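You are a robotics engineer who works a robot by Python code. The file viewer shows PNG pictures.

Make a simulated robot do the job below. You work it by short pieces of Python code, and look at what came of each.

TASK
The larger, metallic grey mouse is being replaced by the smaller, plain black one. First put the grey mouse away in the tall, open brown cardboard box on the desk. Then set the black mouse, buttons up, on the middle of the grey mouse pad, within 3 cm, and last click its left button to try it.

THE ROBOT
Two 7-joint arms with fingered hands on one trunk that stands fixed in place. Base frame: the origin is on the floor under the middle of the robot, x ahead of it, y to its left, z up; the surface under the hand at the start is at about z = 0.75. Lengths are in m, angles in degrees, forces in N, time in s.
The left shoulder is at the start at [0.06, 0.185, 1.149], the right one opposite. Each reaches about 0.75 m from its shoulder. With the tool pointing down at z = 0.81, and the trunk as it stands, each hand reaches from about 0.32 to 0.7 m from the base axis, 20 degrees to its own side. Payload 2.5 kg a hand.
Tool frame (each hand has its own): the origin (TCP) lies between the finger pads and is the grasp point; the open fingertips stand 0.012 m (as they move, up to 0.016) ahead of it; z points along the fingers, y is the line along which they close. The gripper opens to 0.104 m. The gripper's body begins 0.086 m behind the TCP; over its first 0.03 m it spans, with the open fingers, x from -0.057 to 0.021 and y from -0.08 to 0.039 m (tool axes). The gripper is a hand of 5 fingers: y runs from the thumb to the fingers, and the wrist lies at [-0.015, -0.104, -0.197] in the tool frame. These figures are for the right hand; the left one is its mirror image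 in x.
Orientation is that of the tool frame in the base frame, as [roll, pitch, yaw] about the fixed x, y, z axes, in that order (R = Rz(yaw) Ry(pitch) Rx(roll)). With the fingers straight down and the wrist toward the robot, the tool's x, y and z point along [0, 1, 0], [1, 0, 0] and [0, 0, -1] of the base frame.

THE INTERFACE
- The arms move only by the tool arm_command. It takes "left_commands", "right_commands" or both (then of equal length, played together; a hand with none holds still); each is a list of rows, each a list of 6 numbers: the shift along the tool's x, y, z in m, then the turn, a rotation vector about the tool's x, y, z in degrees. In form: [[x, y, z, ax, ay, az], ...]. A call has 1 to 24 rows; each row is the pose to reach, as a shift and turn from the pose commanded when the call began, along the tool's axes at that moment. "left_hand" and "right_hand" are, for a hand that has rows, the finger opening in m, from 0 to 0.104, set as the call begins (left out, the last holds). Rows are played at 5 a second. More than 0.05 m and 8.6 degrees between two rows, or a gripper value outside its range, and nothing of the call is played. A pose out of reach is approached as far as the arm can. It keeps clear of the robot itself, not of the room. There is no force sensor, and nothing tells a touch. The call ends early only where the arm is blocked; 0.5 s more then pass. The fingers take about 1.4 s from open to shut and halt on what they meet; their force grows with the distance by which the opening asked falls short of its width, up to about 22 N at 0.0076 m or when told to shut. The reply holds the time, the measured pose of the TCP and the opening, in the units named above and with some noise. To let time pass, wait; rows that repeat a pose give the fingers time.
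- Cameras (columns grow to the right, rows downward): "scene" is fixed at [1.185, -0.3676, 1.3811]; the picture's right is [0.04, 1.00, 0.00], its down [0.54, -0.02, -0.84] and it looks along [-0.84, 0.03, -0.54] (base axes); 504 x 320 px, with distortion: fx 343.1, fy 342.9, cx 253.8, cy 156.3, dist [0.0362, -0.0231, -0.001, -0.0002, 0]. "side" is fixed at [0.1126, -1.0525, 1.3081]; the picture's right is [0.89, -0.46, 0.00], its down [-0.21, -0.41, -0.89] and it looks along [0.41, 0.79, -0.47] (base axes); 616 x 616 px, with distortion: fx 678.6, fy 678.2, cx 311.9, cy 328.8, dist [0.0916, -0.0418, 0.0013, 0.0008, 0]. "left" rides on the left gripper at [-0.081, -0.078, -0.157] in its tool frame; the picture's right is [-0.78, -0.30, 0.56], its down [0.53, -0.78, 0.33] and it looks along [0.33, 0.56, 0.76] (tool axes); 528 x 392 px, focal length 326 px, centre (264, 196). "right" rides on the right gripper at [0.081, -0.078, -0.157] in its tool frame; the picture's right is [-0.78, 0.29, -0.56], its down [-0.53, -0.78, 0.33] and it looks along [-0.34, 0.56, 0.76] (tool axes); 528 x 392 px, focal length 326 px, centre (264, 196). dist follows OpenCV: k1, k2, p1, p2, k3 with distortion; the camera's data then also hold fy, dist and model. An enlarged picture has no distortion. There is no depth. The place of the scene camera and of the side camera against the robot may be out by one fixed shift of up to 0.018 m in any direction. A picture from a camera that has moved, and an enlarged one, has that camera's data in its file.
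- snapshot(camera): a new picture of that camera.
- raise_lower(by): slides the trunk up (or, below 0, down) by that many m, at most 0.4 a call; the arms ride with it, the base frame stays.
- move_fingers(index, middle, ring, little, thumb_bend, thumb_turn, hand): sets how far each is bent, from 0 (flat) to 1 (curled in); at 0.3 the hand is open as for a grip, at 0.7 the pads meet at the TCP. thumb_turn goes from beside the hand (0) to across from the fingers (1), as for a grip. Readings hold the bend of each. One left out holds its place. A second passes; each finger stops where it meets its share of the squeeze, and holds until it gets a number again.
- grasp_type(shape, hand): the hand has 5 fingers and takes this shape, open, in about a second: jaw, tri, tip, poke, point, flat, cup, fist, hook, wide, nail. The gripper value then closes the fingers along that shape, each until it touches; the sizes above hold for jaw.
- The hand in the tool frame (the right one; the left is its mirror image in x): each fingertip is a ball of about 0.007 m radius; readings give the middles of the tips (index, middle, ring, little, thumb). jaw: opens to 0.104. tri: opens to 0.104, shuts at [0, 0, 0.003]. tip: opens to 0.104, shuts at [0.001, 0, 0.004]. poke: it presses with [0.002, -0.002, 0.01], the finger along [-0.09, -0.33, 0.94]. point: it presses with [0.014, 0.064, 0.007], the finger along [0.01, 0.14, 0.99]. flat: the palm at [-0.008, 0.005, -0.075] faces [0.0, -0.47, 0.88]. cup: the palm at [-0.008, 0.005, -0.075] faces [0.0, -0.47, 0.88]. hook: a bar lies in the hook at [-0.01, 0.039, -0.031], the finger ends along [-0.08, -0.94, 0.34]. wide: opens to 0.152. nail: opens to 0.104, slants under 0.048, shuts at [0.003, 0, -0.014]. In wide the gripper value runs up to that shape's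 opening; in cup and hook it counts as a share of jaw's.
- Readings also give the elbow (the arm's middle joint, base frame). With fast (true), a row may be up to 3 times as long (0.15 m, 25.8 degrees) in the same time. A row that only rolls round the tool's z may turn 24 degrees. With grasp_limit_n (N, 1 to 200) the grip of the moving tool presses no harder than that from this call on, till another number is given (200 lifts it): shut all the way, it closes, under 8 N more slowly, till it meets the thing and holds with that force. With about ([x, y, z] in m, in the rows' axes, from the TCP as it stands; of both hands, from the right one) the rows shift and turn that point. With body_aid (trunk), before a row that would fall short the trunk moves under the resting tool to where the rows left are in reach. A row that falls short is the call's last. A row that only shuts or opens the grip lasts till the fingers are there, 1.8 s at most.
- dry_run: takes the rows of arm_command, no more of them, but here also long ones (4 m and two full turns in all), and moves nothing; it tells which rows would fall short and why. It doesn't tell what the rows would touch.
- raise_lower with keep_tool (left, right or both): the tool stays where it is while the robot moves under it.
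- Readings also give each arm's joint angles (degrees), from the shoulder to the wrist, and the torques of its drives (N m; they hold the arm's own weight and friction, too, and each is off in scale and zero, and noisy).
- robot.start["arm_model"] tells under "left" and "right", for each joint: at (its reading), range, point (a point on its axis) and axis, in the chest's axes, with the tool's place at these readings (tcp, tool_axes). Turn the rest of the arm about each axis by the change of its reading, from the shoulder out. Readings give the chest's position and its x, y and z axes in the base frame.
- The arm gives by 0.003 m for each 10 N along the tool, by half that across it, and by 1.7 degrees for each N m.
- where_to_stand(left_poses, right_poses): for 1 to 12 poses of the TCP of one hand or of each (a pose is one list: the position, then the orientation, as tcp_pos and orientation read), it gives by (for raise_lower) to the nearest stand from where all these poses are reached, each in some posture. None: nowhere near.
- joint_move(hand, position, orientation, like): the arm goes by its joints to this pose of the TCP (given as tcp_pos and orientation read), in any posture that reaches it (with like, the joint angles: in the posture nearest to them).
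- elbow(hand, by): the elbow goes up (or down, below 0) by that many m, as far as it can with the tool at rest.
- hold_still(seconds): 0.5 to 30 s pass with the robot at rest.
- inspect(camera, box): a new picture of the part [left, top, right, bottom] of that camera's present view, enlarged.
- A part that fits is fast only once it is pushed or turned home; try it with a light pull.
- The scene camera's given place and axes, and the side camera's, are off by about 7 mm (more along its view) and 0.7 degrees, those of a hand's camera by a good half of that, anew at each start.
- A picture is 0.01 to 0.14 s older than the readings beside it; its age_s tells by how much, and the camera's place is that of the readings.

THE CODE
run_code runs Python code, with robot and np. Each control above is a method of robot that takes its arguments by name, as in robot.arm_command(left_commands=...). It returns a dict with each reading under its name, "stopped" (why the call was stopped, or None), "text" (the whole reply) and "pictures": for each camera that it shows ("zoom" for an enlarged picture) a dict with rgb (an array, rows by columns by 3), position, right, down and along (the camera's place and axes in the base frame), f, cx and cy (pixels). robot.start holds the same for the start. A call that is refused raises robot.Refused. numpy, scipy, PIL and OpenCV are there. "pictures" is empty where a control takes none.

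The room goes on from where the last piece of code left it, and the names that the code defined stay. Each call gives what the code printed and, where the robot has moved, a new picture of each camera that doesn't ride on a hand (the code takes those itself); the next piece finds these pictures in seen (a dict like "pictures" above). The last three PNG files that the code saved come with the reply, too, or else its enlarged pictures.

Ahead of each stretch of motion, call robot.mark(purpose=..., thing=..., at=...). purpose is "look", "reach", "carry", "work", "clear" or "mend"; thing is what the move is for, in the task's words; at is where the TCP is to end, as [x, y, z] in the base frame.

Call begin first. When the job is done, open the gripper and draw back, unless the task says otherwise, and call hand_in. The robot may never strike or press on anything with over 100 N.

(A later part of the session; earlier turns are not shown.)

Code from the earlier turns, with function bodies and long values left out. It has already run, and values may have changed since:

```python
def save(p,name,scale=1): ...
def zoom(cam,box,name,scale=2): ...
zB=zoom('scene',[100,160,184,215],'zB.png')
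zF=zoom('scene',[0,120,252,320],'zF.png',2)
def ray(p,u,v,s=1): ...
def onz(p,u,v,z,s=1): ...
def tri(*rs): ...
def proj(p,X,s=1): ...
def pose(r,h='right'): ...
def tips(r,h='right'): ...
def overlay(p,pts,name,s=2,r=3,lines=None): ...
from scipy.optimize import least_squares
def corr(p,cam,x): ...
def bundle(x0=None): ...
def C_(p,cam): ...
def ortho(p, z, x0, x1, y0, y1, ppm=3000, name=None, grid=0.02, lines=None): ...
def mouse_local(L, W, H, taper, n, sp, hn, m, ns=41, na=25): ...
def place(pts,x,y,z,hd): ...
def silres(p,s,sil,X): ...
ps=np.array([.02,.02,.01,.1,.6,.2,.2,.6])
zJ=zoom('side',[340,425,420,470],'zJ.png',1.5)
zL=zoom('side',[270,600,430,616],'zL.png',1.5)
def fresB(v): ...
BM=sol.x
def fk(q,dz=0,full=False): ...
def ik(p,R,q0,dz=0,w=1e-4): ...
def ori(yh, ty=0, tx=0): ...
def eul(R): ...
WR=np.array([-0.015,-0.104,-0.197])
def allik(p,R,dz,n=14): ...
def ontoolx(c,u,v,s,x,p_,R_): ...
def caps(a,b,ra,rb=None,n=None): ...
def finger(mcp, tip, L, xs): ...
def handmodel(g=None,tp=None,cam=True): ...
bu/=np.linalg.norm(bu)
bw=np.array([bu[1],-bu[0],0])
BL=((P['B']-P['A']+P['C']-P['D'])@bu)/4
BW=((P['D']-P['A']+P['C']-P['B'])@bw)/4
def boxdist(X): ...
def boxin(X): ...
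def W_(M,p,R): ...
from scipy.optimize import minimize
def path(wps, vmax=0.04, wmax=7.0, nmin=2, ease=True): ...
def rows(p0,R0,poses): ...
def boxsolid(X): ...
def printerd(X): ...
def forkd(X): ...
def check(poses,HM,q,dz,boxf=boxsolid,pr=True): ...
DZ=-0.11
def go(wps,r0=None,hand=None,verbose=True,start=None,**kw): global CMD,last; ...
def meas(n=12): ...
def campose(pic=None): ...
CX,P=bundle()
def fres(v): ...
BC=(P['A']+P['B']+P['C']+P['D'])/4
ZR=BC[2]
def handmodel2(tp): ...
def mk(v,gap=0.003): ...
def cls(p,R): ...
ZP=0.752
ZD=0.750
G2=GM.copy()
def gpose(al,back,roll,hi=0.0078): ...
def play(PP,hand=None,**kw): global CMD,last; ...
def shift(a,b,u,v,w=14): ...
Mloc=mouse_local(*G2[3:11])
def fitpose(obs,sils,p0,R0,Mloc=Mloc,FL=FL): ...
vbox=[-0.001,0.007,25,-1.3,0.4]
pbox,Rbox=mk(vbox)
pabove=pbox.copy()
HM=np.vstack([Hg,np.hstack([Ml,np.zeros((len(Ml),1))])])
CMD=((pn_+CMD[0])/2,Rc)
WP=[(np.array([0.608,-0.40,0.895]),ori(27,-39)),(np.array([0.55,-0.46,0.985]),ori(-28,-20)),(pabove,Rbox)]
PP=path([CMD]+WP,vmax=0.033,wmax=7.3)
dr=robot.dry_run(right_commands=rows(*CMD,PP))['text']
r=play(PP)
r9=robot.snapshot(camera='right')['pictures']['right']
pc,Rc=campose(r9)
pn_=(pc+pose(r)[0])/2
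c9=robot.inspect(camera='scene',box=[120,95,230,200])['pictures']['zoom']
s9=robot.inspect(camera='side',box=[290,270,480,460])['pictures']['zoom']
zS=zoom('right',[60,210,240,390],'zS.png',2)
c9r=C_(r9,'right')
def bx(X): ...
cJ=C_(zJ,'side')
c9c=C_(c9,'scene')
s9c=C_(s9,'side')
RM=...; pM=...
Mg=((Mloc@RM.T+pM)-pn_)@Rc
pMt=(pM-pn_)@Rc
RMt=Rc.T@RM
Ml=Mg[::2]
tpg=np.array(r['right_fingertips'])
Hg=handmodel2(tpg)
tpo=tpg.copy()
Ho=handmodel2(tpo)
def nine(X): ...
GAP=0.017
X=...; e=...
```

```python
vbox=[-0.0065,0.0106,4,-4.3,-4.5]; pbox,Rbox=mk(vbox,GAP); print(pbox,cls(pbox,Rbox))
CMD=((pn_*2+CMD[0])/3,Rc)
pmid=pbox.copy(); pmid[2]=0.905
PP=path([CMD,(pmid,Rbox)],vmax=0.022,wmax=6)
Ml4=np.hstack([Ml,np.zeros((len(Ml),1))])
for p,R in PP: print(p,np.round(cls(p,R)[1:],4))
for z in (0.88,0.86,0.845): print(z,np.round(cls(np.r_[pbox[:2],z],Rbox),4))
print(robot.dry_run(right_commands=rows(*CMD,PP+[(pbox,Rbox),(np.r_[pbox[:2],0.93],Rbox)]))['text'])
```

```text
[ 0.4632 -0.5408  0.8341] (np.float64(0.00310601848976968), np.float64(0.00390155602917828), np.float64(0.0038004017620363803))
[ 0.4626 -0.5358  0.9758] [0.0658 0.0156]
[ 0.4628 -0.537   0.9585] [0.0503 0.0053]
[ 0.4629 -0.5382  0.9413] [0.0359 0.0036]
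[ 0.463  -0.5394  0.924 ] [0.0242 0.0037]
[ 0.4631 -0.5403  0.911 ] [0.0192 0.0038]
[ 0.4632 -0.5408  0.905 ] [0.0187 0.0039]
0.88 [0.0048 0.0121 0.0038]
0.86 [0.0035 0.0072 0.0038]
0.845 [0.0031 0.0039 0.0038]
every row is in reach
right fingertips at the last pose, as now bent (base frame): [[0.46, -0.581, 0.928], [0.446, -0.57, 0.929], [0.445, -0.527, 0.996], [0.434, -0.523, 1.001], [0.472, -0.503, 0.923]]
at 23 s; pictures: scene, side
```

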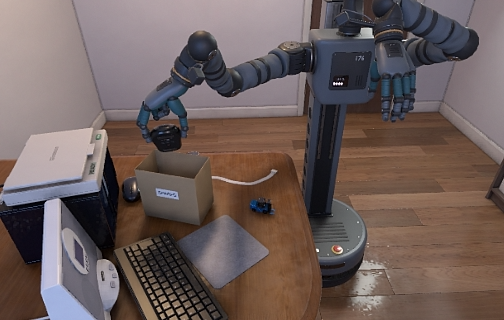

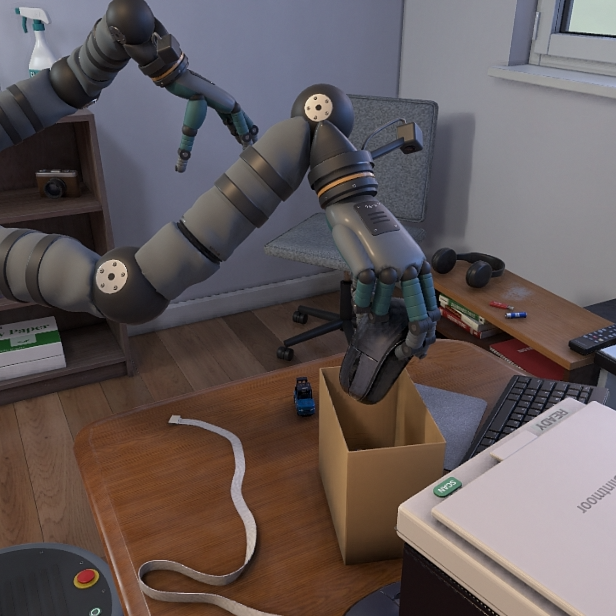

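```python
PP=[(p+0.001*bw*min(1,(i+1)/2),R) for i,(p,R) in enumerate(PP)]
r=play(PP)
r10=robot.snapshot(camera='right')['pictures']['right']; pc,Rc=campose(r10); pn_=(pc+pose(r)[0])/2; save(r10,'r10.png',2)
c10=robot.inspect(camera='scene',box=[120,110,230,200])['pictures']['zoom']; overlay(C_(c10,'scene'),W_(Hg,pn_,Rc)[:,:3],'c10.png',2,1,lines=[[P[k] for k in 'ABCDA']])
s10=robot.inspect(camera='side',box=[300,310,470,480])['pictures']['zoom']; overlay(C_(s10,'side'),W_(Hg,pn_,Rc)[:,:3],'s10.png',1.5,1,lines=[[P[k] for k in 'ABCDA']])
```

```text
rows 6 stopped None t 24.4 tcp [ 0.4635 -0.5412  0.9036] err [-0.0006 -0.0001 -0.0014] errcam [ 0.0005 -0.0009  0.0002] rot err [0.009  0.278  0.1453] grip 0.0596 
 q [74.4, 44.4, -32.0, 49.9, 1.7, -114.0, 72.0] elbow [0.2573, -0.3641, 1.002] tips [[0.0076, 0.0395, 0.0036], [-0.0088, 0.0328, 0.004], [-0.0251, -0.0044, -0.0654], [-0.0371, -0.0048, -0.0699], [-0.0006, -0.039, 0.0035]] torques [7.41, 2.43, 1.68, 2.92, -0.83, 0.2, -0.02]
at 24 s; pictures: scene, side, r10.png, c10.png, s10.png
```

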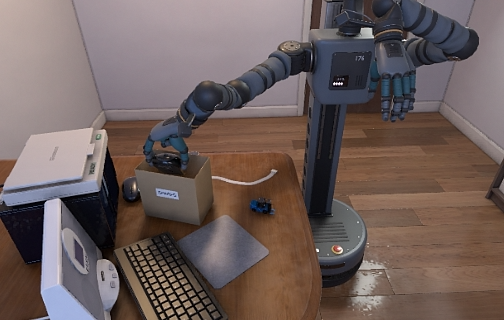

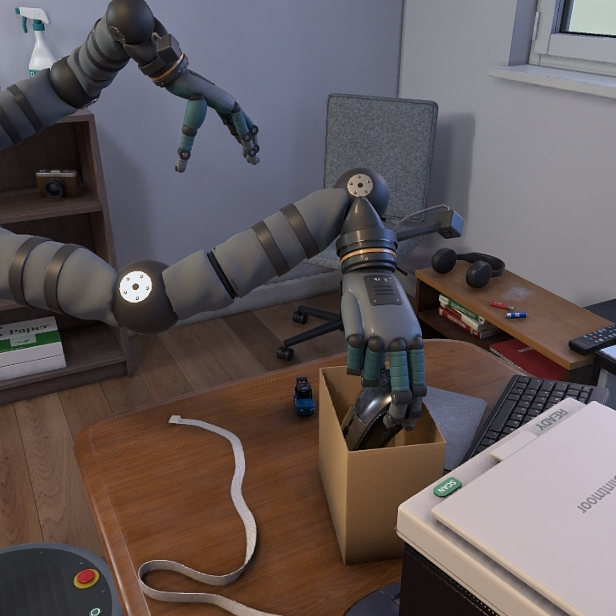

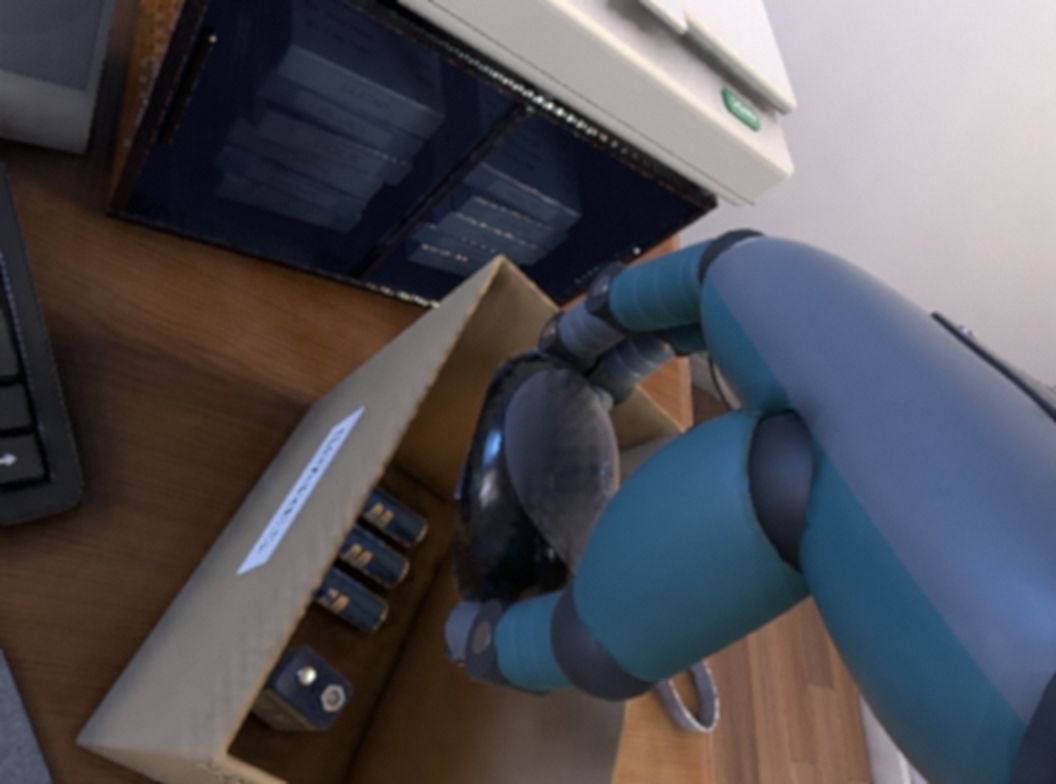

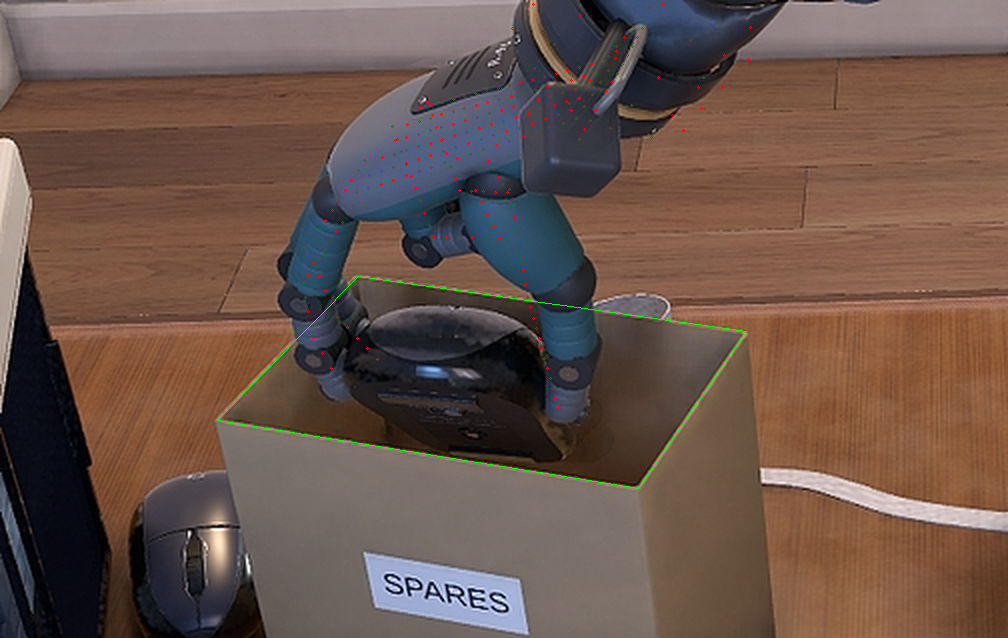

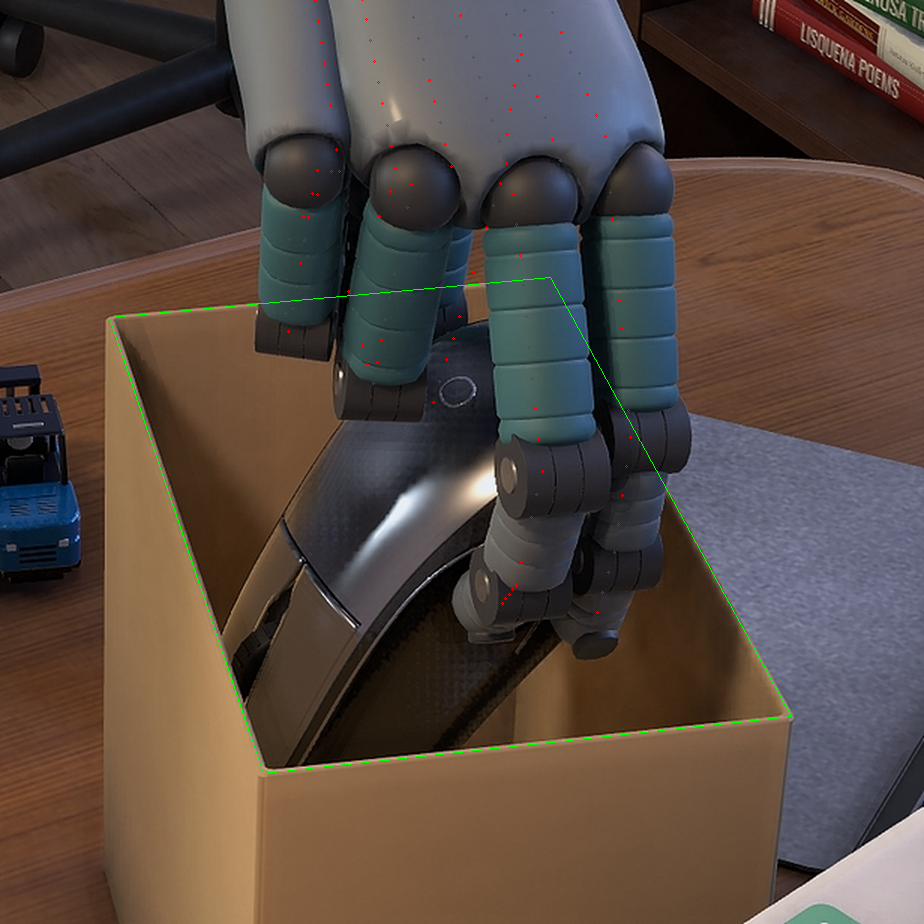

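```python
p0=CMD[0]; 
PP=[(np.r_[p0[:2]-0.0003*bw[:2],z],Rbox) for z in (0.895,0.878,0.861,0.847,0.838,0.834)]
r=play(PP)
r11=robot.snapshot(camera='right')['pictures']['right']; pc,Rc=campose(r11); pn_=(pc+pose(r)[0])/2; save(r11,'r11.png',2)
c11=robot.inspect(camera='scene',box=[120,130,230,225])['pictures']['zoom']; overlay(C_(c11,'scene'),None,'c11.png',2,1,lines=[[P[k] for k in 'ABCDA']])
s11=robot.inspect(camera='side',box=[300,330,470,500])['pictures']['zoom']; overlay(C_(s11,'side'),None,'s11.png',1.5,1,lines=[[P[k] for k in 'ABCDA']])
```

```text
rows 6 stopped None t 25.9 tcp [ 0.4634 -0.5411  0.8333] err [-0.0004 -0.0001 -0.0007] errcam [-0.0009 -0.0006  0.0008] rot err [0.1549 0.2414 0.3008] grip 0.0596 
 q [63.1, 44.4, -28.7, 52.0, 3.8, -108.7, 78.3] elbow [0.2475, -0.366, 0.9623] tips [[0.0076, 0.0395, 0.0036], [-0.0088, 0.0328, 0.004], [-0.0251, -0.0044, -0.0654], [-0.0371, -0.0048, -0.0699], [-0.0006, -0.039, 0.0035]] torques [7.84, 3.8, 1.92, 2.53, -0.94, 0.16, -0.02]
at 26 s; pictures: scene, side, r11.png, c11.png, s11.png
```

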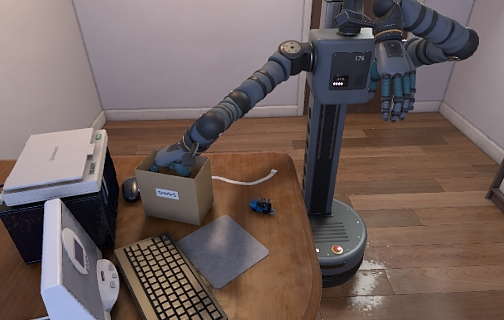

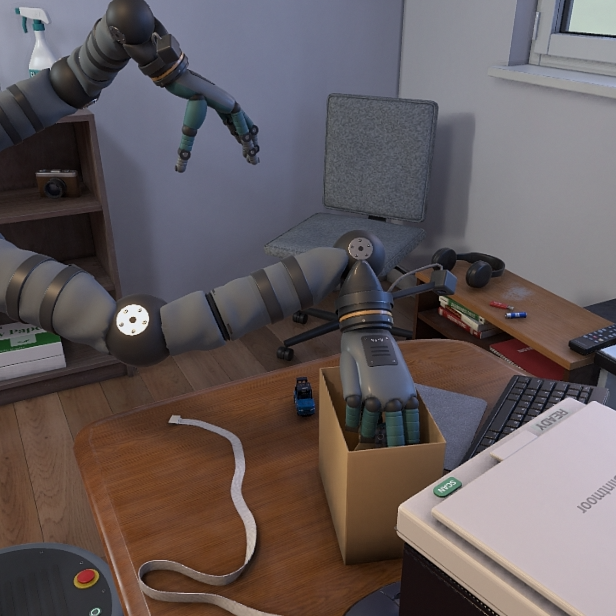

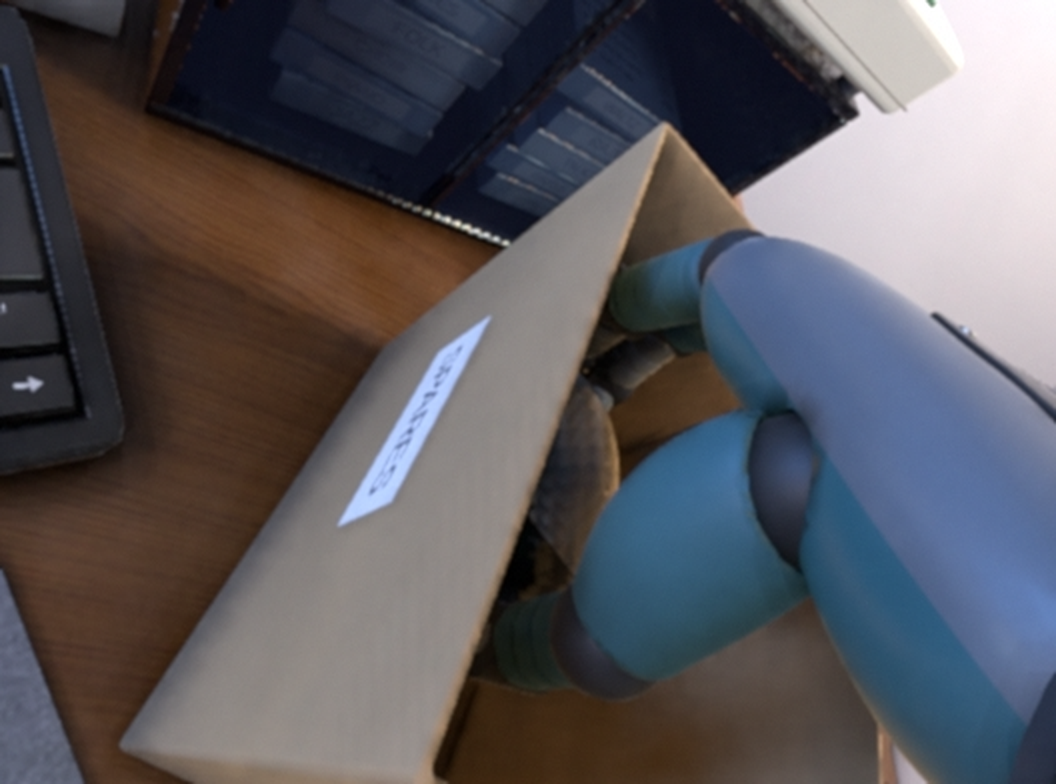

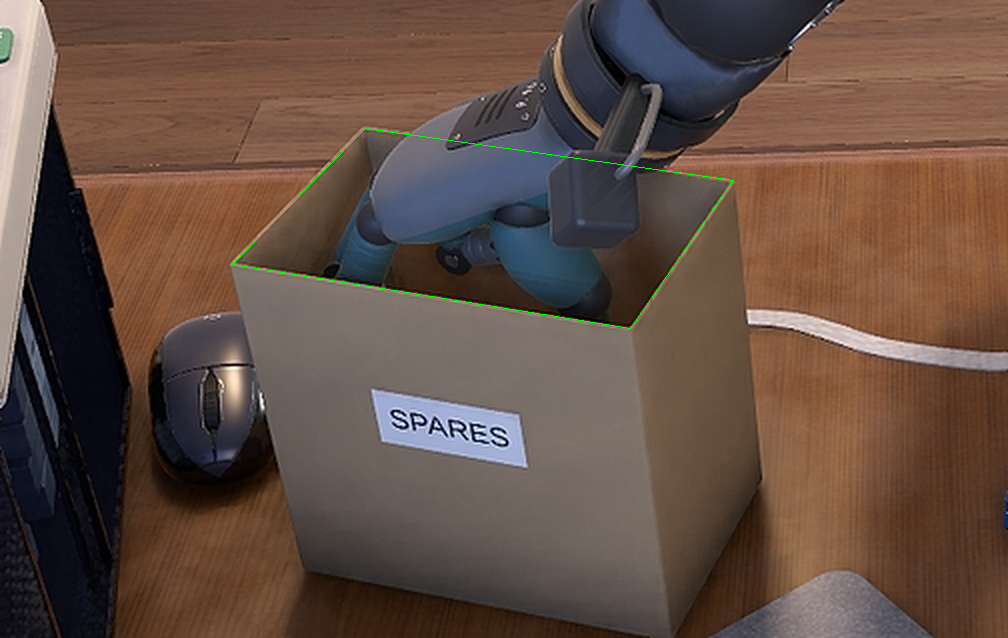

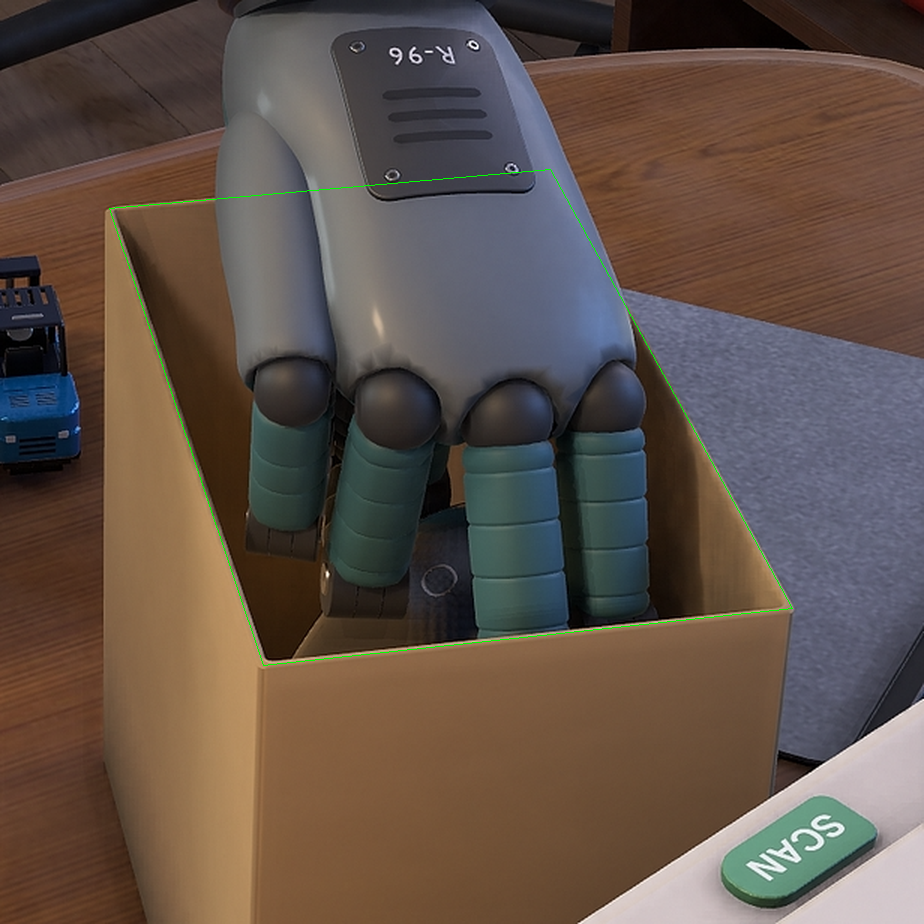

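```python
p0=CMD[0]
robot.mark(purpose='clear',thing='grey mouse',at=[float(p0[0]),float(p0[1]),0.96])
r=play([(p0+[0,0,-0.003],Rbox)]*3,hand=0.079)
s12=robot.inspect(camera='side',box=[300,330,470,500])['pictures']['zoom']; overlay(C_(s12,'side'),None,'s12.png',1.5,1,lines=[[P[k] for k in 'ABCDA']])
r12=robot.snapshot(camera='right')['pictures']['right']; save(r12,'r12.png',2)
```

```text
rows 3 stopped None t 27.0 tcp [ 0.4637 -0.5416  0.8316] err [-0.0001 -0.0006  0.0006] errcam [ 0.0008 -0.0001 -0.0002] rot err [0.2244 0.2088 0.1473] grip 0.08 
 q [63.0, 44.2, -28.7, 51.4, 3.7, -108.2, 78.4] elbow [0.247, -0.3676, 0.9591] tips [[0.0093, 0.0482, 0.0037], [-0.009, 0.0443, 0.0054], [-0.025, -0.0065, -0.0622], [-0.0364, -0.007, -0.0678], [0.0009, -0.0475, 0.0026]] torques [7.53, 2.92, 1.53, 2.42, -0.89, 0.15, 0.08]
at 27 s; pictures: scene, side, s12.png, r12.png
```

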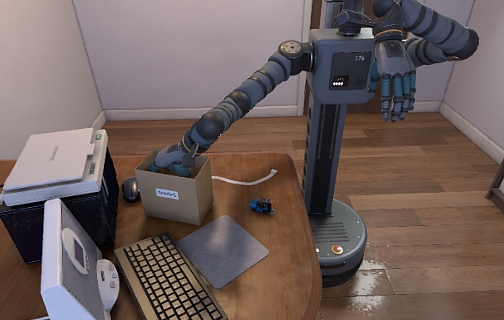

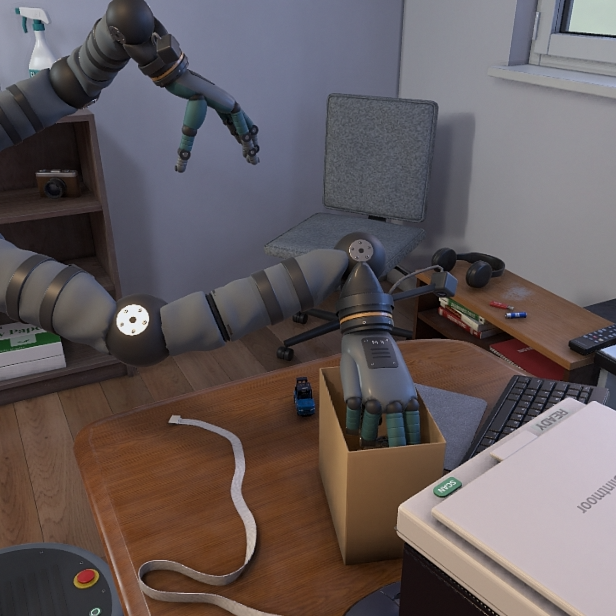

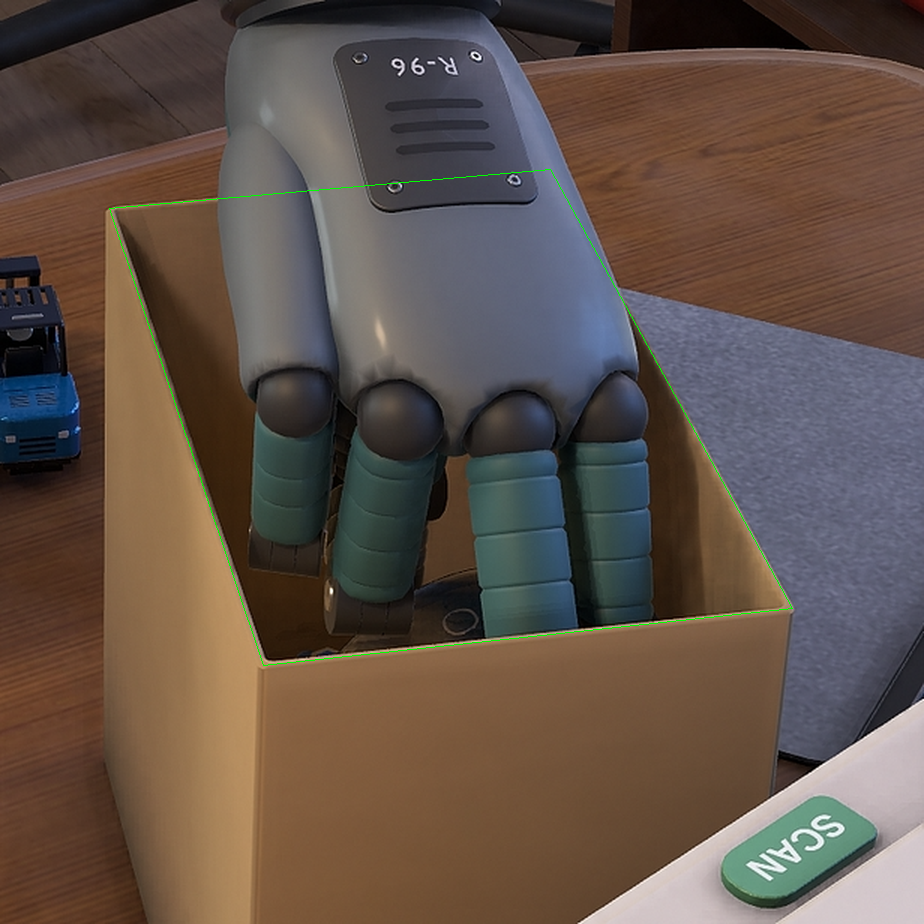

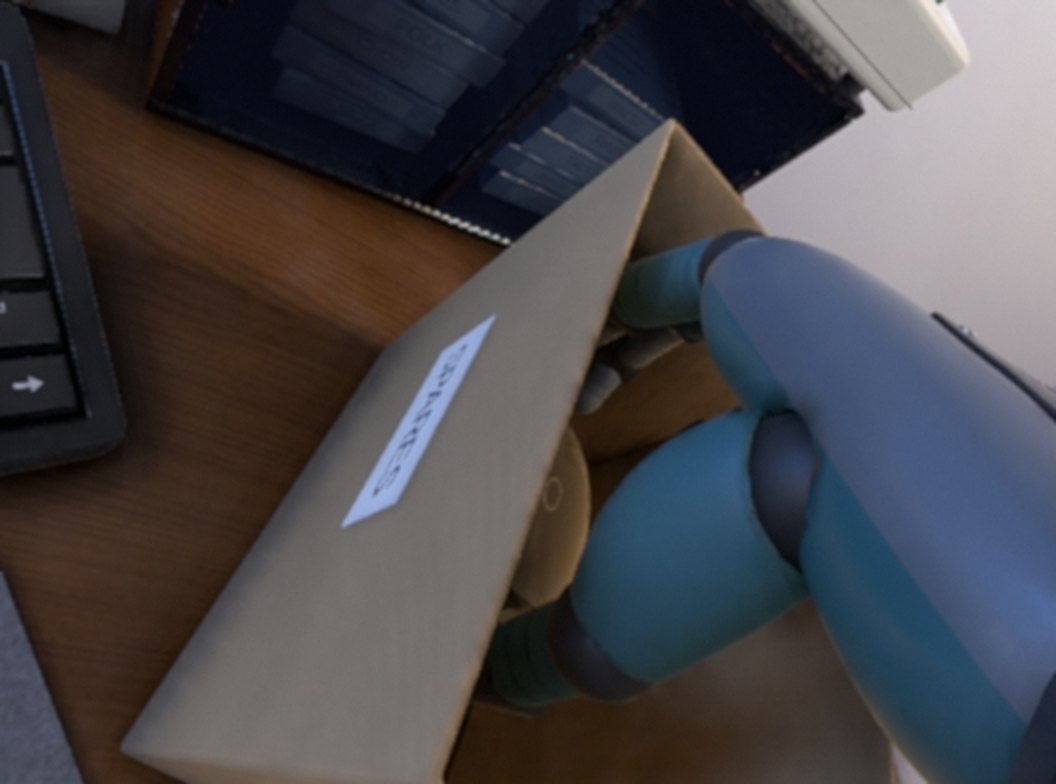

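```python
cB=C_(zB,'scene');cL=C_(zL,'side');cF=C_(zF,'scene');c10r=C_(r10,'right');c11r=C_(r11,'right')
logoB=tri(ray(cL,525,735,1.5),ray(cB,380,200,2))[0]
sol=least_squares(fresB,BM,x_scale=np.r_[.01,.01,5,ps]); BM=sol.x; print(BM,np.abs(sol.fun).max())
XB=place(mouse_local(*BM[3:]),BM[0],BM[1],ZD,BM[2])
pr0=onz(cB,240,325,ZD,2); pr1=onz(cF,388,404,ZD,2); print(pr0,pr1)
print('far bottom corner by hand cam',onz(c10r,110,213,ZD,2),onz(c11r,148,108,ZD,2))
print('near top corner',tri(ray(cL,782,262,1.5),ray(c10r,717,200,2),ray(c11r,858,112,2)),tri(ray(cL,774,298,1.5),ray(c10r,717,203,2),ray(c11r,858,113,2)))
print('scanner glass corner',tri(ray(cL,719,179,1.5),ray(c10r,752,204,2),ray(c11r,905,108,2)))
print('scanner top corner',tri(ray(cL,752,55,1.5),ray(c10r,791,172,2),ray(c11r,961,66,2)))
# near vertical edge of the cabinet in the side picture meets the scene picture's silhouette edge
o1,d1=ray(cL,772,310,1.5); _,d2=ray(cL,724,920,1.5); n1=np.cross(d1,d2)
for uv in ((240,325),(207,183),(190,135),(150,0)):
    o,d=ray(cB,*uv,2); print(uv,o+d*((o1-o)@n1)/(d@n1))
pd=(pr1-pr0)/np.linalg.norm(pr1-pr0); pn=np.array([-pd[1],pd[0],0])
print('gap',((XB-pr0)@pn).min(),'along',((XB-pr0)@pd).min(),((XB-pr0)@pd).max())
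cL=C_(zL,'side'); print('plug',[onz(cL,*uv,0.756,1.5) for uv in ((268,686),(339,693),(328,806),(255,798))])
overlay(cB,XB[::3],'a.png',2,1); overlay(cL,XB[::3],'b.png',1.5,1)
```

```text
[ 0.3763 -0.6774 11.9935  0.1039  0.0588  0.0354  0.0717  2.6121 -0.1729
  0.6769  2.8588] 0.7757956410249185
[ 0.3541 -0.7247  0.75  ] [ 0.5848 -0.6725  0.75  ]
far bottom corner by hand cam [ 0.5919 -0.6768  0.75  ] [ 0.591  -0.6778  0.75  ]
near top corner (array([ 0.3622, -0.7241,  0.9121]), [0.0035, 0.0029, 0.0006]) (array([ 0.3586, -0.7273,  0.9102]), [0.0033, 0.0025, 0.0011])
scanner glass corner (array([ 0.3542, -0.7185,  0.9261]), [0.003, 0.0019, 0.0013])
scanner top corner (array([ 0.3565, -0.7202,  0.9484]), [0.0026, 0.002, 0.0008])
(240, 325) [ 0.3576 -0.7231  0.7527]
(207, 183) [ 0.3594 -0.7208  0.7988]
(190, 135) [ 0.3583 -0.7221  0.8127]
(150, 0) [ 0.3576 -0.7231  0.8523]
gap 0.011699147057911268 along -0.019813289516309417 0.08406505217083933
plug [array([ 0.325 , -0.6369,  0.756 ]), array([ 0.3349, -0.6436,  0.756 ]), array([ 0.3228, -0.662 ,  0.756 ]), array([ 0.313 , -0.6551,  0.756 ])]
at 27 s; pictures: a.png, b.png
```

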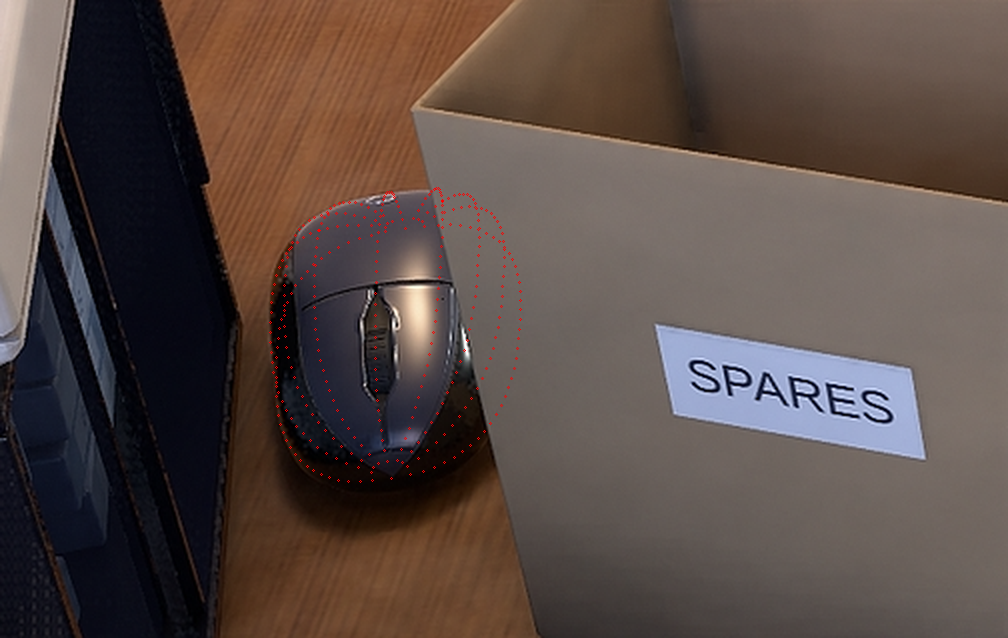

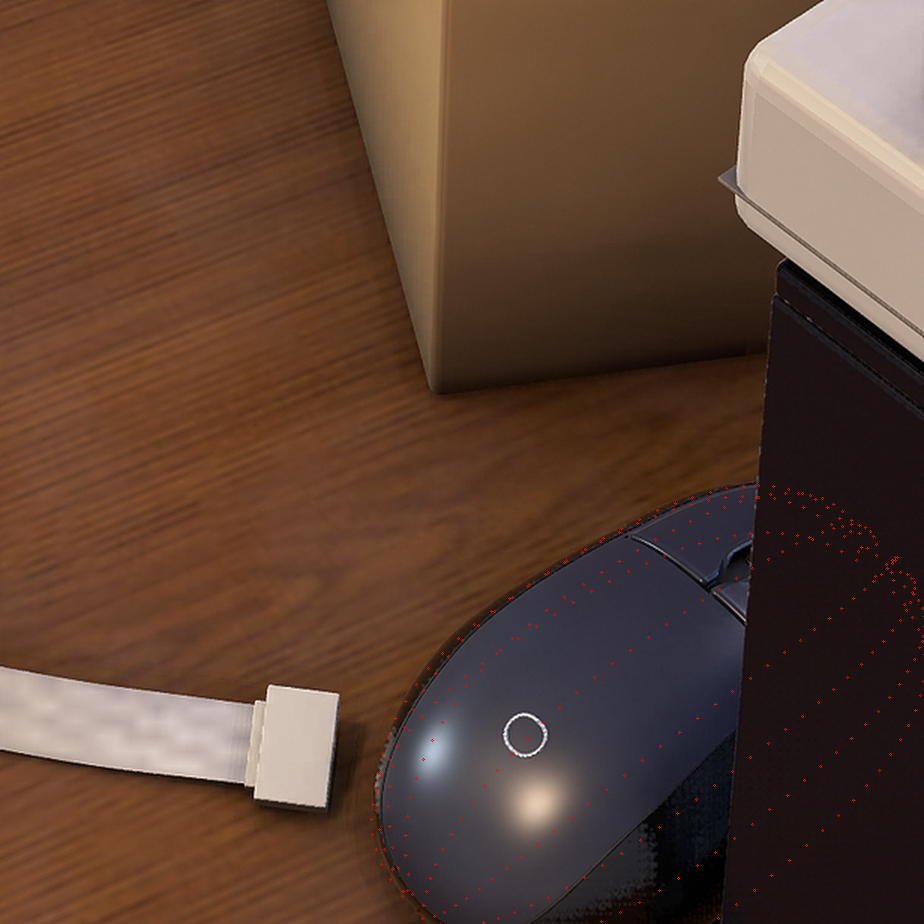

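```python
from scipy.spatial import cKDTree
from scipy.optimize import linprog
pr0=np.array([0.356,-0.7235,ZD])
def handtri(yi,ym=None,yt=None):
    ym=yi if ym is None else ym; yt=-yi-0.001 if yt is None else yt
    tp=np.array([[0.0088,yi,0.0037],[-0.0088,ym,0.004],[-0.025,-0.006,-0.062],[-0.0364,-0.007,-0.068],[0,yt,0.0027]])
    parts=[finger([0.013,0.024,-0.076],tp[0],(0.045,0.024,0.019),(0.013,0.011)),
     finger([-0.010,0.029,-0.079],tp[1],(0.05,0.029,0.02),(-0.008,-0.008)),
     caps([-0.030,0.027,-0.081],[-0.031,0.019,-0.033],0.0095),caps([-0.031,0.019,-0.033],[-0.027,-0.005,-0.045],0.009),caps([-0.027,-0.005,-0.045],tp[2],0.008),
     caps([-0.049,0.021,-0.082],[-0.049,0.012,-0.045],0.009),caps([-0.049,0.012,-0.045],[-0.042,-0.007,-0.053],0.008),caps([-0.042,-0.007,-0.053],tp[3],0.007)]
    base=np.array([0.010,-0.030,-0.095]); mcp=np.array([0.012,-0.047-0.15*(abs(yt)-0.04),-0.052]); ip=np.array([0.004,-0.045-0.5*(abs(yt)-0.04),-0.019])
    parts+= [caps(base,mcp,0.015,0.013),caps(mcp,ip,0.010),caps(ip,tp[4],0.009,0.008)]
    for x in np.linspace(-0.045,0.010,6): parts.append(caps([x,0.022,-0.082],[-0.015+(x+0.018)*0.7,-0.055,-0.122],0.013,0.02))
    parts.append(caps([-0.015,-0.06,-0.135],WR,0.03,0.04))
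    H=np.vstack(parts)
    ax=np.array([0,-0.605,-0.796]); e1=np.array([1,0,0.]); e2=np.cross(ax,e1)
    ring=[np.r_[WR-ax*d+0.032*(np.cos(a)*e1+np.sin(a)*e2),0.011] for d in (0.045,0.06,0.072) for a in np.linspace(0,6.28,16)]
    return np.vstack([H,ring,[[0.082,-0.088,-0.171,0.023]],caps([0.082,-0.088,-0.171],[0.02,-0.085,-0.17],0.012)]),tp
XBd=place(mouse_local(*BM[3:],ns=161,na=81),BM[0],BM[1],ZD,BM[2]); treeB=cKDTree(XBd)
bh=np.array([np.cos(np.radians(BM[2])),np.sin(np.radians(BM[2])),0]); bl=np.array([-bh[1],bh[0],0]); BCn=np.r_[BM[:2],ZD]
def contacts(p,R,tree,pts):
    out=[]
    for x,z,sg,rad in ((0.0088,0.0037,1,0.007),(-0.0088,0.004,1,0.007),(0,0.0027,-1,0.008)):
        ys=sg*np.arange(0.06,0.005,-0.0005); c=p+np.stack([np.full_like(ys,x),ys,np.full_like(ys,z)],1)@R.T
        d,i=tree.query(c); k=np.argmax(d<rad)
        if d[k]>=rad: return None
        n=(pts[i[k]]-c[k])/d[k]; out.append((pts[i[k]],n,ys[k],c[k]))
    return out
def minmu(ct,com,F=12,W=1.0):
    def feas(mu):
        cols=[];own=[]
        for j,(c,n,_,_) in enumerate(ct):
            t1=np.cross(n,[0.3,0.2,1]);t1/=np.linalg.norm(t1);t2=np.cross(n,t1)
            for a in np.linspace(0,2*np.pi,12,endpoint=False):
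                f=n+mu*(np.cos(a)*t1+np.sin(a)*t2); cols.append(np.r_[f,np.cross(c-com,f)*30,[j==0,j==1]])
        b=np.r_[0,0,W,0,0,0,F/2,F/2]
        return linprog(np.zeros(len(cols)),A_eq=np.array(cols,float).T,b_eq=b).status==0
    lo,hi=0,2
    for _ in range(7):
        m=(lo+hi)/2
        if feas(m): hi=m
        else: lo=m
    return hi
def bpose(a,l,phi,al,roll=0,low=0.008):
    R=ori(BM[2]-90-phi,al,roll); p=BCn+a*bh+l*bl
    tt=np.array([[0.0088,0.036,0.0037],[-0.0088,0.036,0.004],[0,-0.037,0.0027]])@R.T
    p[2]=ZD+low-tt[:,2].min(); return p,R
Ht,_=handtri(0.044)
res=[]
for al in (0,15,25,35):
  for phi in (0,10,20,30):
    best=None
    for a in np.arange(-0.010,-0.045,-0.002):
      for l in np.arange(0.0,0.016,0.002):
        p,R=bpose(a,l,phi,al); X=W_(Ht,p,R)
        cp=printerd(X).min(); cm=(treeB.query(X[:,:3])[0]-X[:,3]).min()
        if cp>0.003 and cm>0.002 and (best is None or min(cp,cm)>best[0]): best=(min(cp,cm),a,l,cp,cm)
      if best: break
    if best:
        p,R=bpose(best[1],best[2],phi,al); ct=contacts(p,R,treeB,XBd)
        print(al,phi,np.round(best[1:],3),'mu',minmu(ct,BCn+[0,0,0.015]) if ct else None,[(round((c[0]-BCn)@bh,3),round(c[3][2]-ZD,3),round(c[2],3)) for c in ct] if ct else None,'desk',((W_(Ht,p,R)[:,2]-Ht[:,3]).min()-ZD).round(4))
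# the two grey-mouse grips for comparison
XGd=place(mouse_local(*G2[3:11],ns=161,na=81),G2[0],G2[1],ZP,G2[2]); tG=cKDTree(XGd)
p,R=gpose(44,0.017,2.5,0.0071); print('grey 2nd',minmu(contacts(p,R,tG,XGd),np.r_[G2[:2],ZP+0.017],15,1.2))
p,R=gpose(50,0.022,0,0.0145); print('grey 1st',minmu(contacts(p,R,tG,XGd),np.r_[G2[:2],ZP+0.017],15,1.2))
```

```text
0 20 [-0.038  0.012  0.004  0.002] mu 0.765625 [(np.float64(-0.04), np.float64(0.008), np.float64(0.041)), (np.float64(-0.05), np.float64(0.008), np.float64(0.031)), (np.float64(-0.028), np.float64(0.009), np.float64(-0.025))] desk 0.0005
0 30 [-0.03   0.01   0.003  0.002] mu 0.734375 [(np.float64(-0.039), np.float64(0.008), np.float64(0.041)), (np.float64(-0.049), np.float64(0.008), np.float64(0.036)), (np.float64(-0.014), np.float64(0.009), np.float64(-0.031))] desk 0.0005
15 10 [-0.042  0.008  0.004  0.005] mu 0.703125 [(np.float64(-0.037), np.float64(0.013), np.float64(0.038)), (np.float64(-0.048), np.float64(0.008), np.float64(0.029)), (np.float64(-0.035), np.float64(0.012), np.float64(-0.026))] desk 0.0005
15 20 [-0.034  0.008  0.004  0.004] mu 0.609375 [(np.float64(-0.036), np.float64(0.013), np.float64(0.039)), (np.float64(-0.047), np.float64(0.008), np.float64(0.034)), (np.float64(-0.022), np.float64(0.012), np.float64(-0.031))] desk 0.0005
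15 30 [-0.026  0.006  0.003  0.004] mu 0.6875 [(np.float64(-0.035), np.float64(0.013), np.float64(0.039)), (np.float64(-0.046), np.float64(0.008), np.float64(0.038)), (np.float64(-0.007), np.float64(0.012), np.float64(-0.036))] desk 0.0005
25 10 [-0.042  0.008  0.004  0.005] mu 0.6875 [(np.float64(-0.037), np.float64(0.016), np.float64(0.038)), (np.float64(-0.048), np.float64(0.008), np.float64(0.03)), (np.float64(-0.034), np.float64(0.013), np.float64(-0.026))] desk 0.0005
25 20 [-0.034  0.008  0.004  0.005] mu 0.515625 [(np.float64(-0.036), np.float64(0.016), np.float64(0.038)), (np.float64(-0.047), np.float64(0.008), np.float64(0.035)), (np.float64(-0.022), np.float64(0.013), np.float64(-0.031))] desk 0.0005
25 30 [-0.026  0.006  0.003  0.005] mu 0.5625 [(np.float64(-0.035), np.float64(0.016), np.float64(0.038)), (np.float64(-0.046), np.float64(0.008), np.float64(0.038)), (np.float64(-0.007), np.float64(0.013), np.float64(-0.037))] desk 0.0005
35 10 [-0.042  0.008  0.004  0.005] mu 0.828125 [(np.float64(-0.037), np.float64(0.018), np.float64(0.037)), (np.float64(-0.047), np.float64(0.008), np.float64(0.031)), (np.float64(-0.034), np.float64(0.014), np.float64(-0.026))] desk 0.0005
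35 20 [-0.034  0.008  0.004  0.005] mu 0.609375 [(np.float64(-0.036), np.float64(0.018), np.float64(0.038)), (np.float64(-0.046), np.float64(0.008), np.float64(0.035)), (np.float64(-0.021), np.float64(0.014), np.float64(-0.031))] desk 0.0005
35 30 [-0.026  0.006  0.003  0.005] mu 0.671875 [(np.float64(-0.035), np.float64(0.018), np.float64(0.038)), (np.float64(-0.045), np.float64(0.008), np.float64(0.038)), (np.float64(-0.006), np.float64(0.014), np.float64(-0.037))] desk 0.0005
grey 2nd 0.296875
grey 1st 0.484375
at 27 s; pictures: none, as the robot has not moved
```

```python
for al in (20,28,35):
  for phi in (30,35,40,45,50):
    best=None
    for yo in (0.046,0.05):
      Ht,_=handtri(yo)
      for a in np.arange(-0.004,-0.04,-0.002):
        found=False
        for l in np.arange(-0.004,0.014,0.002):
          p,R=bpose(a,l,phi,al); X=W_(Ht,p,R)
          cp=printerd(X).min(); cm=(treeB.query(X[:,:3])[0]-X[:,3]).min(); off=(BCn-p)@np.r_[R[:2,0]/np.linalg.norm(R[:2,0]),0]
          if cp>0.004 and cm>0.003:
            found=True
            if best is None or off<best[0]: best=(off,a,l,yo,cp,cm,boxsolid(X).min())
        if found: break
    if best:
        p,R=bpose(best[1],best[2],phi,al); ct=contacts(p,R,treeB,XBd)
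        print(al,phi,np.round(best,3),'mu slide %.2f lift %.2f'%(minmu(ct,BCn+[0,0,0.015],6,0.0),minmu(ct,BCn+[0,0,0.015])),[(float(round((c[0]-BCn)@bh,3)),float(round(c[3][2]-ZD,3)),float(round(c[2],3)),int(np.degrees(np.arctan2(c[1]@bh,abs(c[1]@bl))))) for c in ct])
```

```text
20 30 [ 0.027 -0.026  0.008  0.046  0.004  0.005  0.03 ] mu slide 0.62 lift 0.62 [(-0.035, 0.014, 0.04, 24), (-0.047, 0.008, 0.039, 47), (-0.008, 0.012, -0.034, -1)]
20 35 [ 0.016 -0.02   0.     0.05   0.004  0.004  0.019] mu slide 0.67 lift 0.67 [(-0.031, 0.014, 0.034, 12), (-0.043, 0.008, 0.037, 37), (0.006, 0.012, -0.045, -5)]
20 40 [ 0.015 -0.018  0.002  0.05   0.006  0.004  0.01 ] mu slide 0.80 lift 0.80 [(-0.033, 0.014, 0.037, 16), (-0.045, 0.008, 0.041, 45), (0.011, 0.012, -0.045, -6)]
20 45 [ 0.013 -0.014  0.004  0.05   0.006  0.004 -0.001] mu slide 0.95 lift 0.95 [(-0.035, 0.014, 0.042, 20), (-0.046, 0.008, 0.045, 46), (0.018, 0.012, -0.045, -6)]
20 50 [ 0.018 -0.018  0.008  0.05   0.015  0.005 -0.004] mu slide 1.19 lift 1.19 [(-0.042, 0.014, 0.044, 33), (-0.05, 0.008, 0.044, 70), (0.016, 0.012, -0.044, -4)]
28 30 [ 0.027 -0.026  0.008  0.046  0.004  0.005  0.034] mu slide 0.56 lift 0.58 [(-0.035, 0.017, 0.04, 23), (-0.046, 0.008, 0.04, 49), (-0.008, 0.013, -0.034, -3)]
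28 35 [ 0.016 -0.02   0.     0.05   0.004  0.004  0.032] mu slide 0.84 lift 0.86 [(-0.031, 0.017, 0.034, 12), (-0.043, 0.008, 0.037, 34), (0.007, 0.013, -0.045, 0)]
28 40 [ 0.016 -0.016  0.006  0.05   0.004  0.004  0.024] mu slide 0.97 lift 0.97 [(-0.034, 0.017, 0.042, 17), (-0.045, 0.008, 0.045, 45), (0.011, 0.013, -0.041, -1)]
28 45 [ 0.013 -0.014  0.004  0.05   0.006  0.004  0.014] mu slide 0.83 lift 0.83 [(-0.035, 0.017, 0.041, 18), (-0.046, 0.008, 0.045, 43), (0.018, 0.013, -0.046, -10)]
28 50 [ 0.018 -0.018  0.008  0.05   0.015  0.004  0.012] mu slide 1.03 lift 1.03 [(-0.042, 0.017, 0.044, 31), (-0.05, 0.008, 0.044, 66), (0.016, 0.013, -0.045, -9)]
35 30 [ 0.02  -0.024 -0.002  0.05   0.004  0.004  0.039] mu slide 0.61 lift 0.61 [(-0.03, 0.018, 0.031, 15), (-0.041, 0.008, 0.033, 32), (-0.0, 0.014, -0.046, -2)]
35 35 [ 0.016 -0.02   0.     0.05   0.004  0.004  0.034] mu slide 0.72 lift 0.72 [(-0.031, 0.018, 0.034, 11), (-0.042, 0.008, 0.037, 32), (0.007, 0.014, -0.046, -3)]
35 40 [ 0.014 -0.016  0.002  0.05   0.004  0.004  0.027] mu slide 0.84 lift 0.84 [(-0.031, 0.018, 0.038, 16), (-0.043, 0.008, 0.042, 39), (0.014, 0.014, -0.046, -4)]
35 45 [ 0.013 -0.014  0.004  0.05   0.006  0.004  0.023] mu slide 1.02 lift 1.02 [(-0.035, 0.018, 0.041, 19), (-0.045, 0.008, 0.045, 40), (0.019, 0.014, -0.046, -5)]
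35 50 [ 0.018 -0.018  0.008  0.05   0.015  0.004  0.021] mu slide 0.95 lift 0.95 [(-0.041, 0.018, 0.043, 37), (-0.049, 0.008, 0.045, 63), (0.016, 0.014, -0.045, -10)]
at 27 s; pictures: none, as the robot has not moved
```

```python
def wdist(p,R,dz=DZ): return np.linalg.norm(p+R@WR-[0.061,-0.183,1.149+dz])
def hookpose(tp,yaw,lean,pitch,gap=0.006,lat=0.0,low=0.0088,al=None):
    R=ori(BM[2]+yaw,lean,pitch); t=tp[:2]@R.T; m=t.mean(0)
    p=BCn+(0.056+gap)*bh+lat*bl-m; p[2]=ZD+low-t[:,2].min(); return p,R
for yi,ym in ((0.044,0.059),(0.040,0.059),(0.048,0.058)):
    Hh,tph=handtri(yi,ym,-0.0475)
    nottip=np.array([min(np.linalg.norm(h[:3]-tph[0]),np.linalg.norm(h[:3]-tph[1]))>0.02 for h in Hh])
    out=[]
    for yaw in (-25,-32,-39,-46,-53):
      for lean in (0,-5,-10,-15):
        for pitch in (0,-5,-10,-15):
            p,R=hookpose(tph,yaw,lean,pitch); X=W_(Hh,p,R); t=p+tph[:2]@R.T
            cp=printerd(X).min(); cb=boxsolid(X).min(); X2=W_(Hh,p-0.006*bh,R)[nottip]; cm=(treeB.query(X2[:,:3])[0]-X2[:,3]).min()
            dal=(t[0]-t[1])@bh; dz=t[1,2]-t[0,2]
            if abs(dal)<0.004 and abs(dz)<0.0025 and wdist(p,R)<0.495: out.append((min(cp,cb,cm*1.5),yaw,lean,pitch,cp,cb,cm,dal,dz,(t[0]-t[1])@bl,wdist(p,R),(p+R@tph[4])[2]-ZD))
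    out.sort(reverse=True); print(yi,ym)
    for o in out[:4]: print('  ',np.round(o,3))
```

```text
0.044 0.059
   [  0.008 -32.     -5.      0.      0.01    0.018   0.005  -0.003   0.001
   0.023   0.491   0.011]
   [  0.008 -39.     -5.      0.      0.016   0.008   0.005  -0.001   0.001
   0.023   0.48    0.011]
   [  0.003 -46.      0.      0.      0.014   0.007   0.002   0.002  -0.
   0.023   0.478   0.01 ]
   [  0.003 -39.      0.      0.      0.01    0.017   0.002  -0.001  -0.
   0.023   0.489   0.01 ]
0.04 0.059
   [  0.008 -39.     -5.      0.      0.015   0.008   0.005  -0.004   0.001
   0.026   0.481   0.011]
   [  0.003 -39.      0.      0.      0.009   0.017   0.002  -0.004  -0.
   0.026   0.491   0.01 ]
   [  0.003 -46.      0.      0.      0.013   0.007   0.002  -0.001  -0.
   0.026   0.48    0.01 ]
   [ -0.001 -46.      0.     -5.      0.014   0.007  -0.001  -0.001   0.001
   0.026   0.468   0.002]
0.048 0.058
   [  0.007 -32.     -5.      0.      0.011   0.018   0.005   0.001   0.001
   0.02    0.49    0.011]
   [  0.007 -39.     -5.      0.      0.017   0.008   0.005   0.003   0.001
   0.02    0.478   0.011]
   [  0.003 -39.     -5.     -5.      0.019   0.009   0.002   0.003   0.002
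   0.02    0.468   0.002]
   [  0.003 -32.     -5.     -5.      0.015   0.019   0.002   0.001   0.002
   0.02    0.481   0.002]
at 27 s; pictures: none, as the robot has not moved
```

```python
for yi,ym in ((0.044,0.059),(0.046,0.058),(0.048,0.058)):
    Hh,tph=handtri(yi,ym,-0.0475)
    nottip=np.array([min(np.linalg.norm(h[:3]-tph[0]),np.linalg.norm(h[:3]-tph[1]))>0.02 for h in Hh])
    out=[]
    for yaw in (-30,-34,-38,-42,-46):
      for lean in (0,-3,-6,-9,-12):
        for pitch in (0,3,6,9):
            p,R=hookpose(tph,yaw,lean,pitch); X=W_(Hh,p,R); t=p+tph[:2]@R.T
            cp=printerd(X).min(); cb=boxsolid(X).min(); X2=W_(Hh,p-0.006*bh,R)[nottip]; cm=(treeB.query(X2[:,:3])[0]-X2[:,3]).min()
            dal=(t[0]-t[1])@bh; dz=t[1,2]-t[0,2]
            if abs(dal)<0.003 and abs(dz)<0.0025 and wdist(p,R)<0.497: out.append((min(cp,cb,cm*1.3),yaw,lean,pitch,cp,cb,cm,dal,dz,(t[0]-t[1])@bl,wdist(p,R),(p+R@tph[4])[2]-ZD))
    out.sort(reverse=True); print(yi,ym)
    for o in out[:4]: print('  ',[float(a) for a in np.round(o,3)])
```

```text
0.044 0.059
   [0.009, -34.0, -6.0, 3.0, 0.011, 0.012, 0.007, -0.003, 0.001, 0.023, 0.492, 0.015]
   [0.007, -34.0, -6.0, 0.0, 0.013, 0.013, 0.006, -0.003, 0.002, 0.023, 0.485, 0.011]
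   [0.007, -38.0, -6.0, 0.0, 0.016, 0.007, 0.006, -0.001, 0.002, 0.023, 0.479, 0.011]
   [0.007, -34.0, -9.0, 0.0, 0.017, 0.007, 0.008, -0.003, 0.002, 0.023, 0.479, 0.011]
0.046 0.058
   [0.012, -30.0, -9.0, 3.0, 0.012, 0.012, 0.009, -0.002, 0.002, 0.021, 0.49, 0.016]
   [0.01, -30.0, -9.0, 6.0, 0.01, 0.01, 0.011, -0.001, 0.001, 0.021, 0.497, 0.021]
   [0.01, -30.0, -9.0, 0.0, 0.014, 0.013, 0.008, -0.002, 0.002, 0.021, 0.484, 0.011]
   [0.009, -34.0, -6.0, 3.0, 0.011, 0.012, 0.007, -0.0, 0.001, 0.021, 0.491, 0.016]
0.048 0.058
   [0.012, -30.0, -9.0, 3.0, 0.013, 0.012, 0.009, 0.0, 0.002, 0.02, 0.489, 0.016]
   [0.01, -30.0, -9.0, 6.0, 0.011, 0.01, 0.011, 0.0, 0.001, 0.02, 0.496, 0.021]
   [0.01, -30.0, -9.0, 0.0, 0.015, 0.013, 0.008, 0.0, 0.002, 0.02, 0.484, 0.011]
   [0.009, -34.0, -6.0, 3.0, 0.012, 0.012, 0.007, 0.002, 0.001, 0.02, 0.491, 0.016]
at 27 s; pictures: none, as the robot has not moved
```

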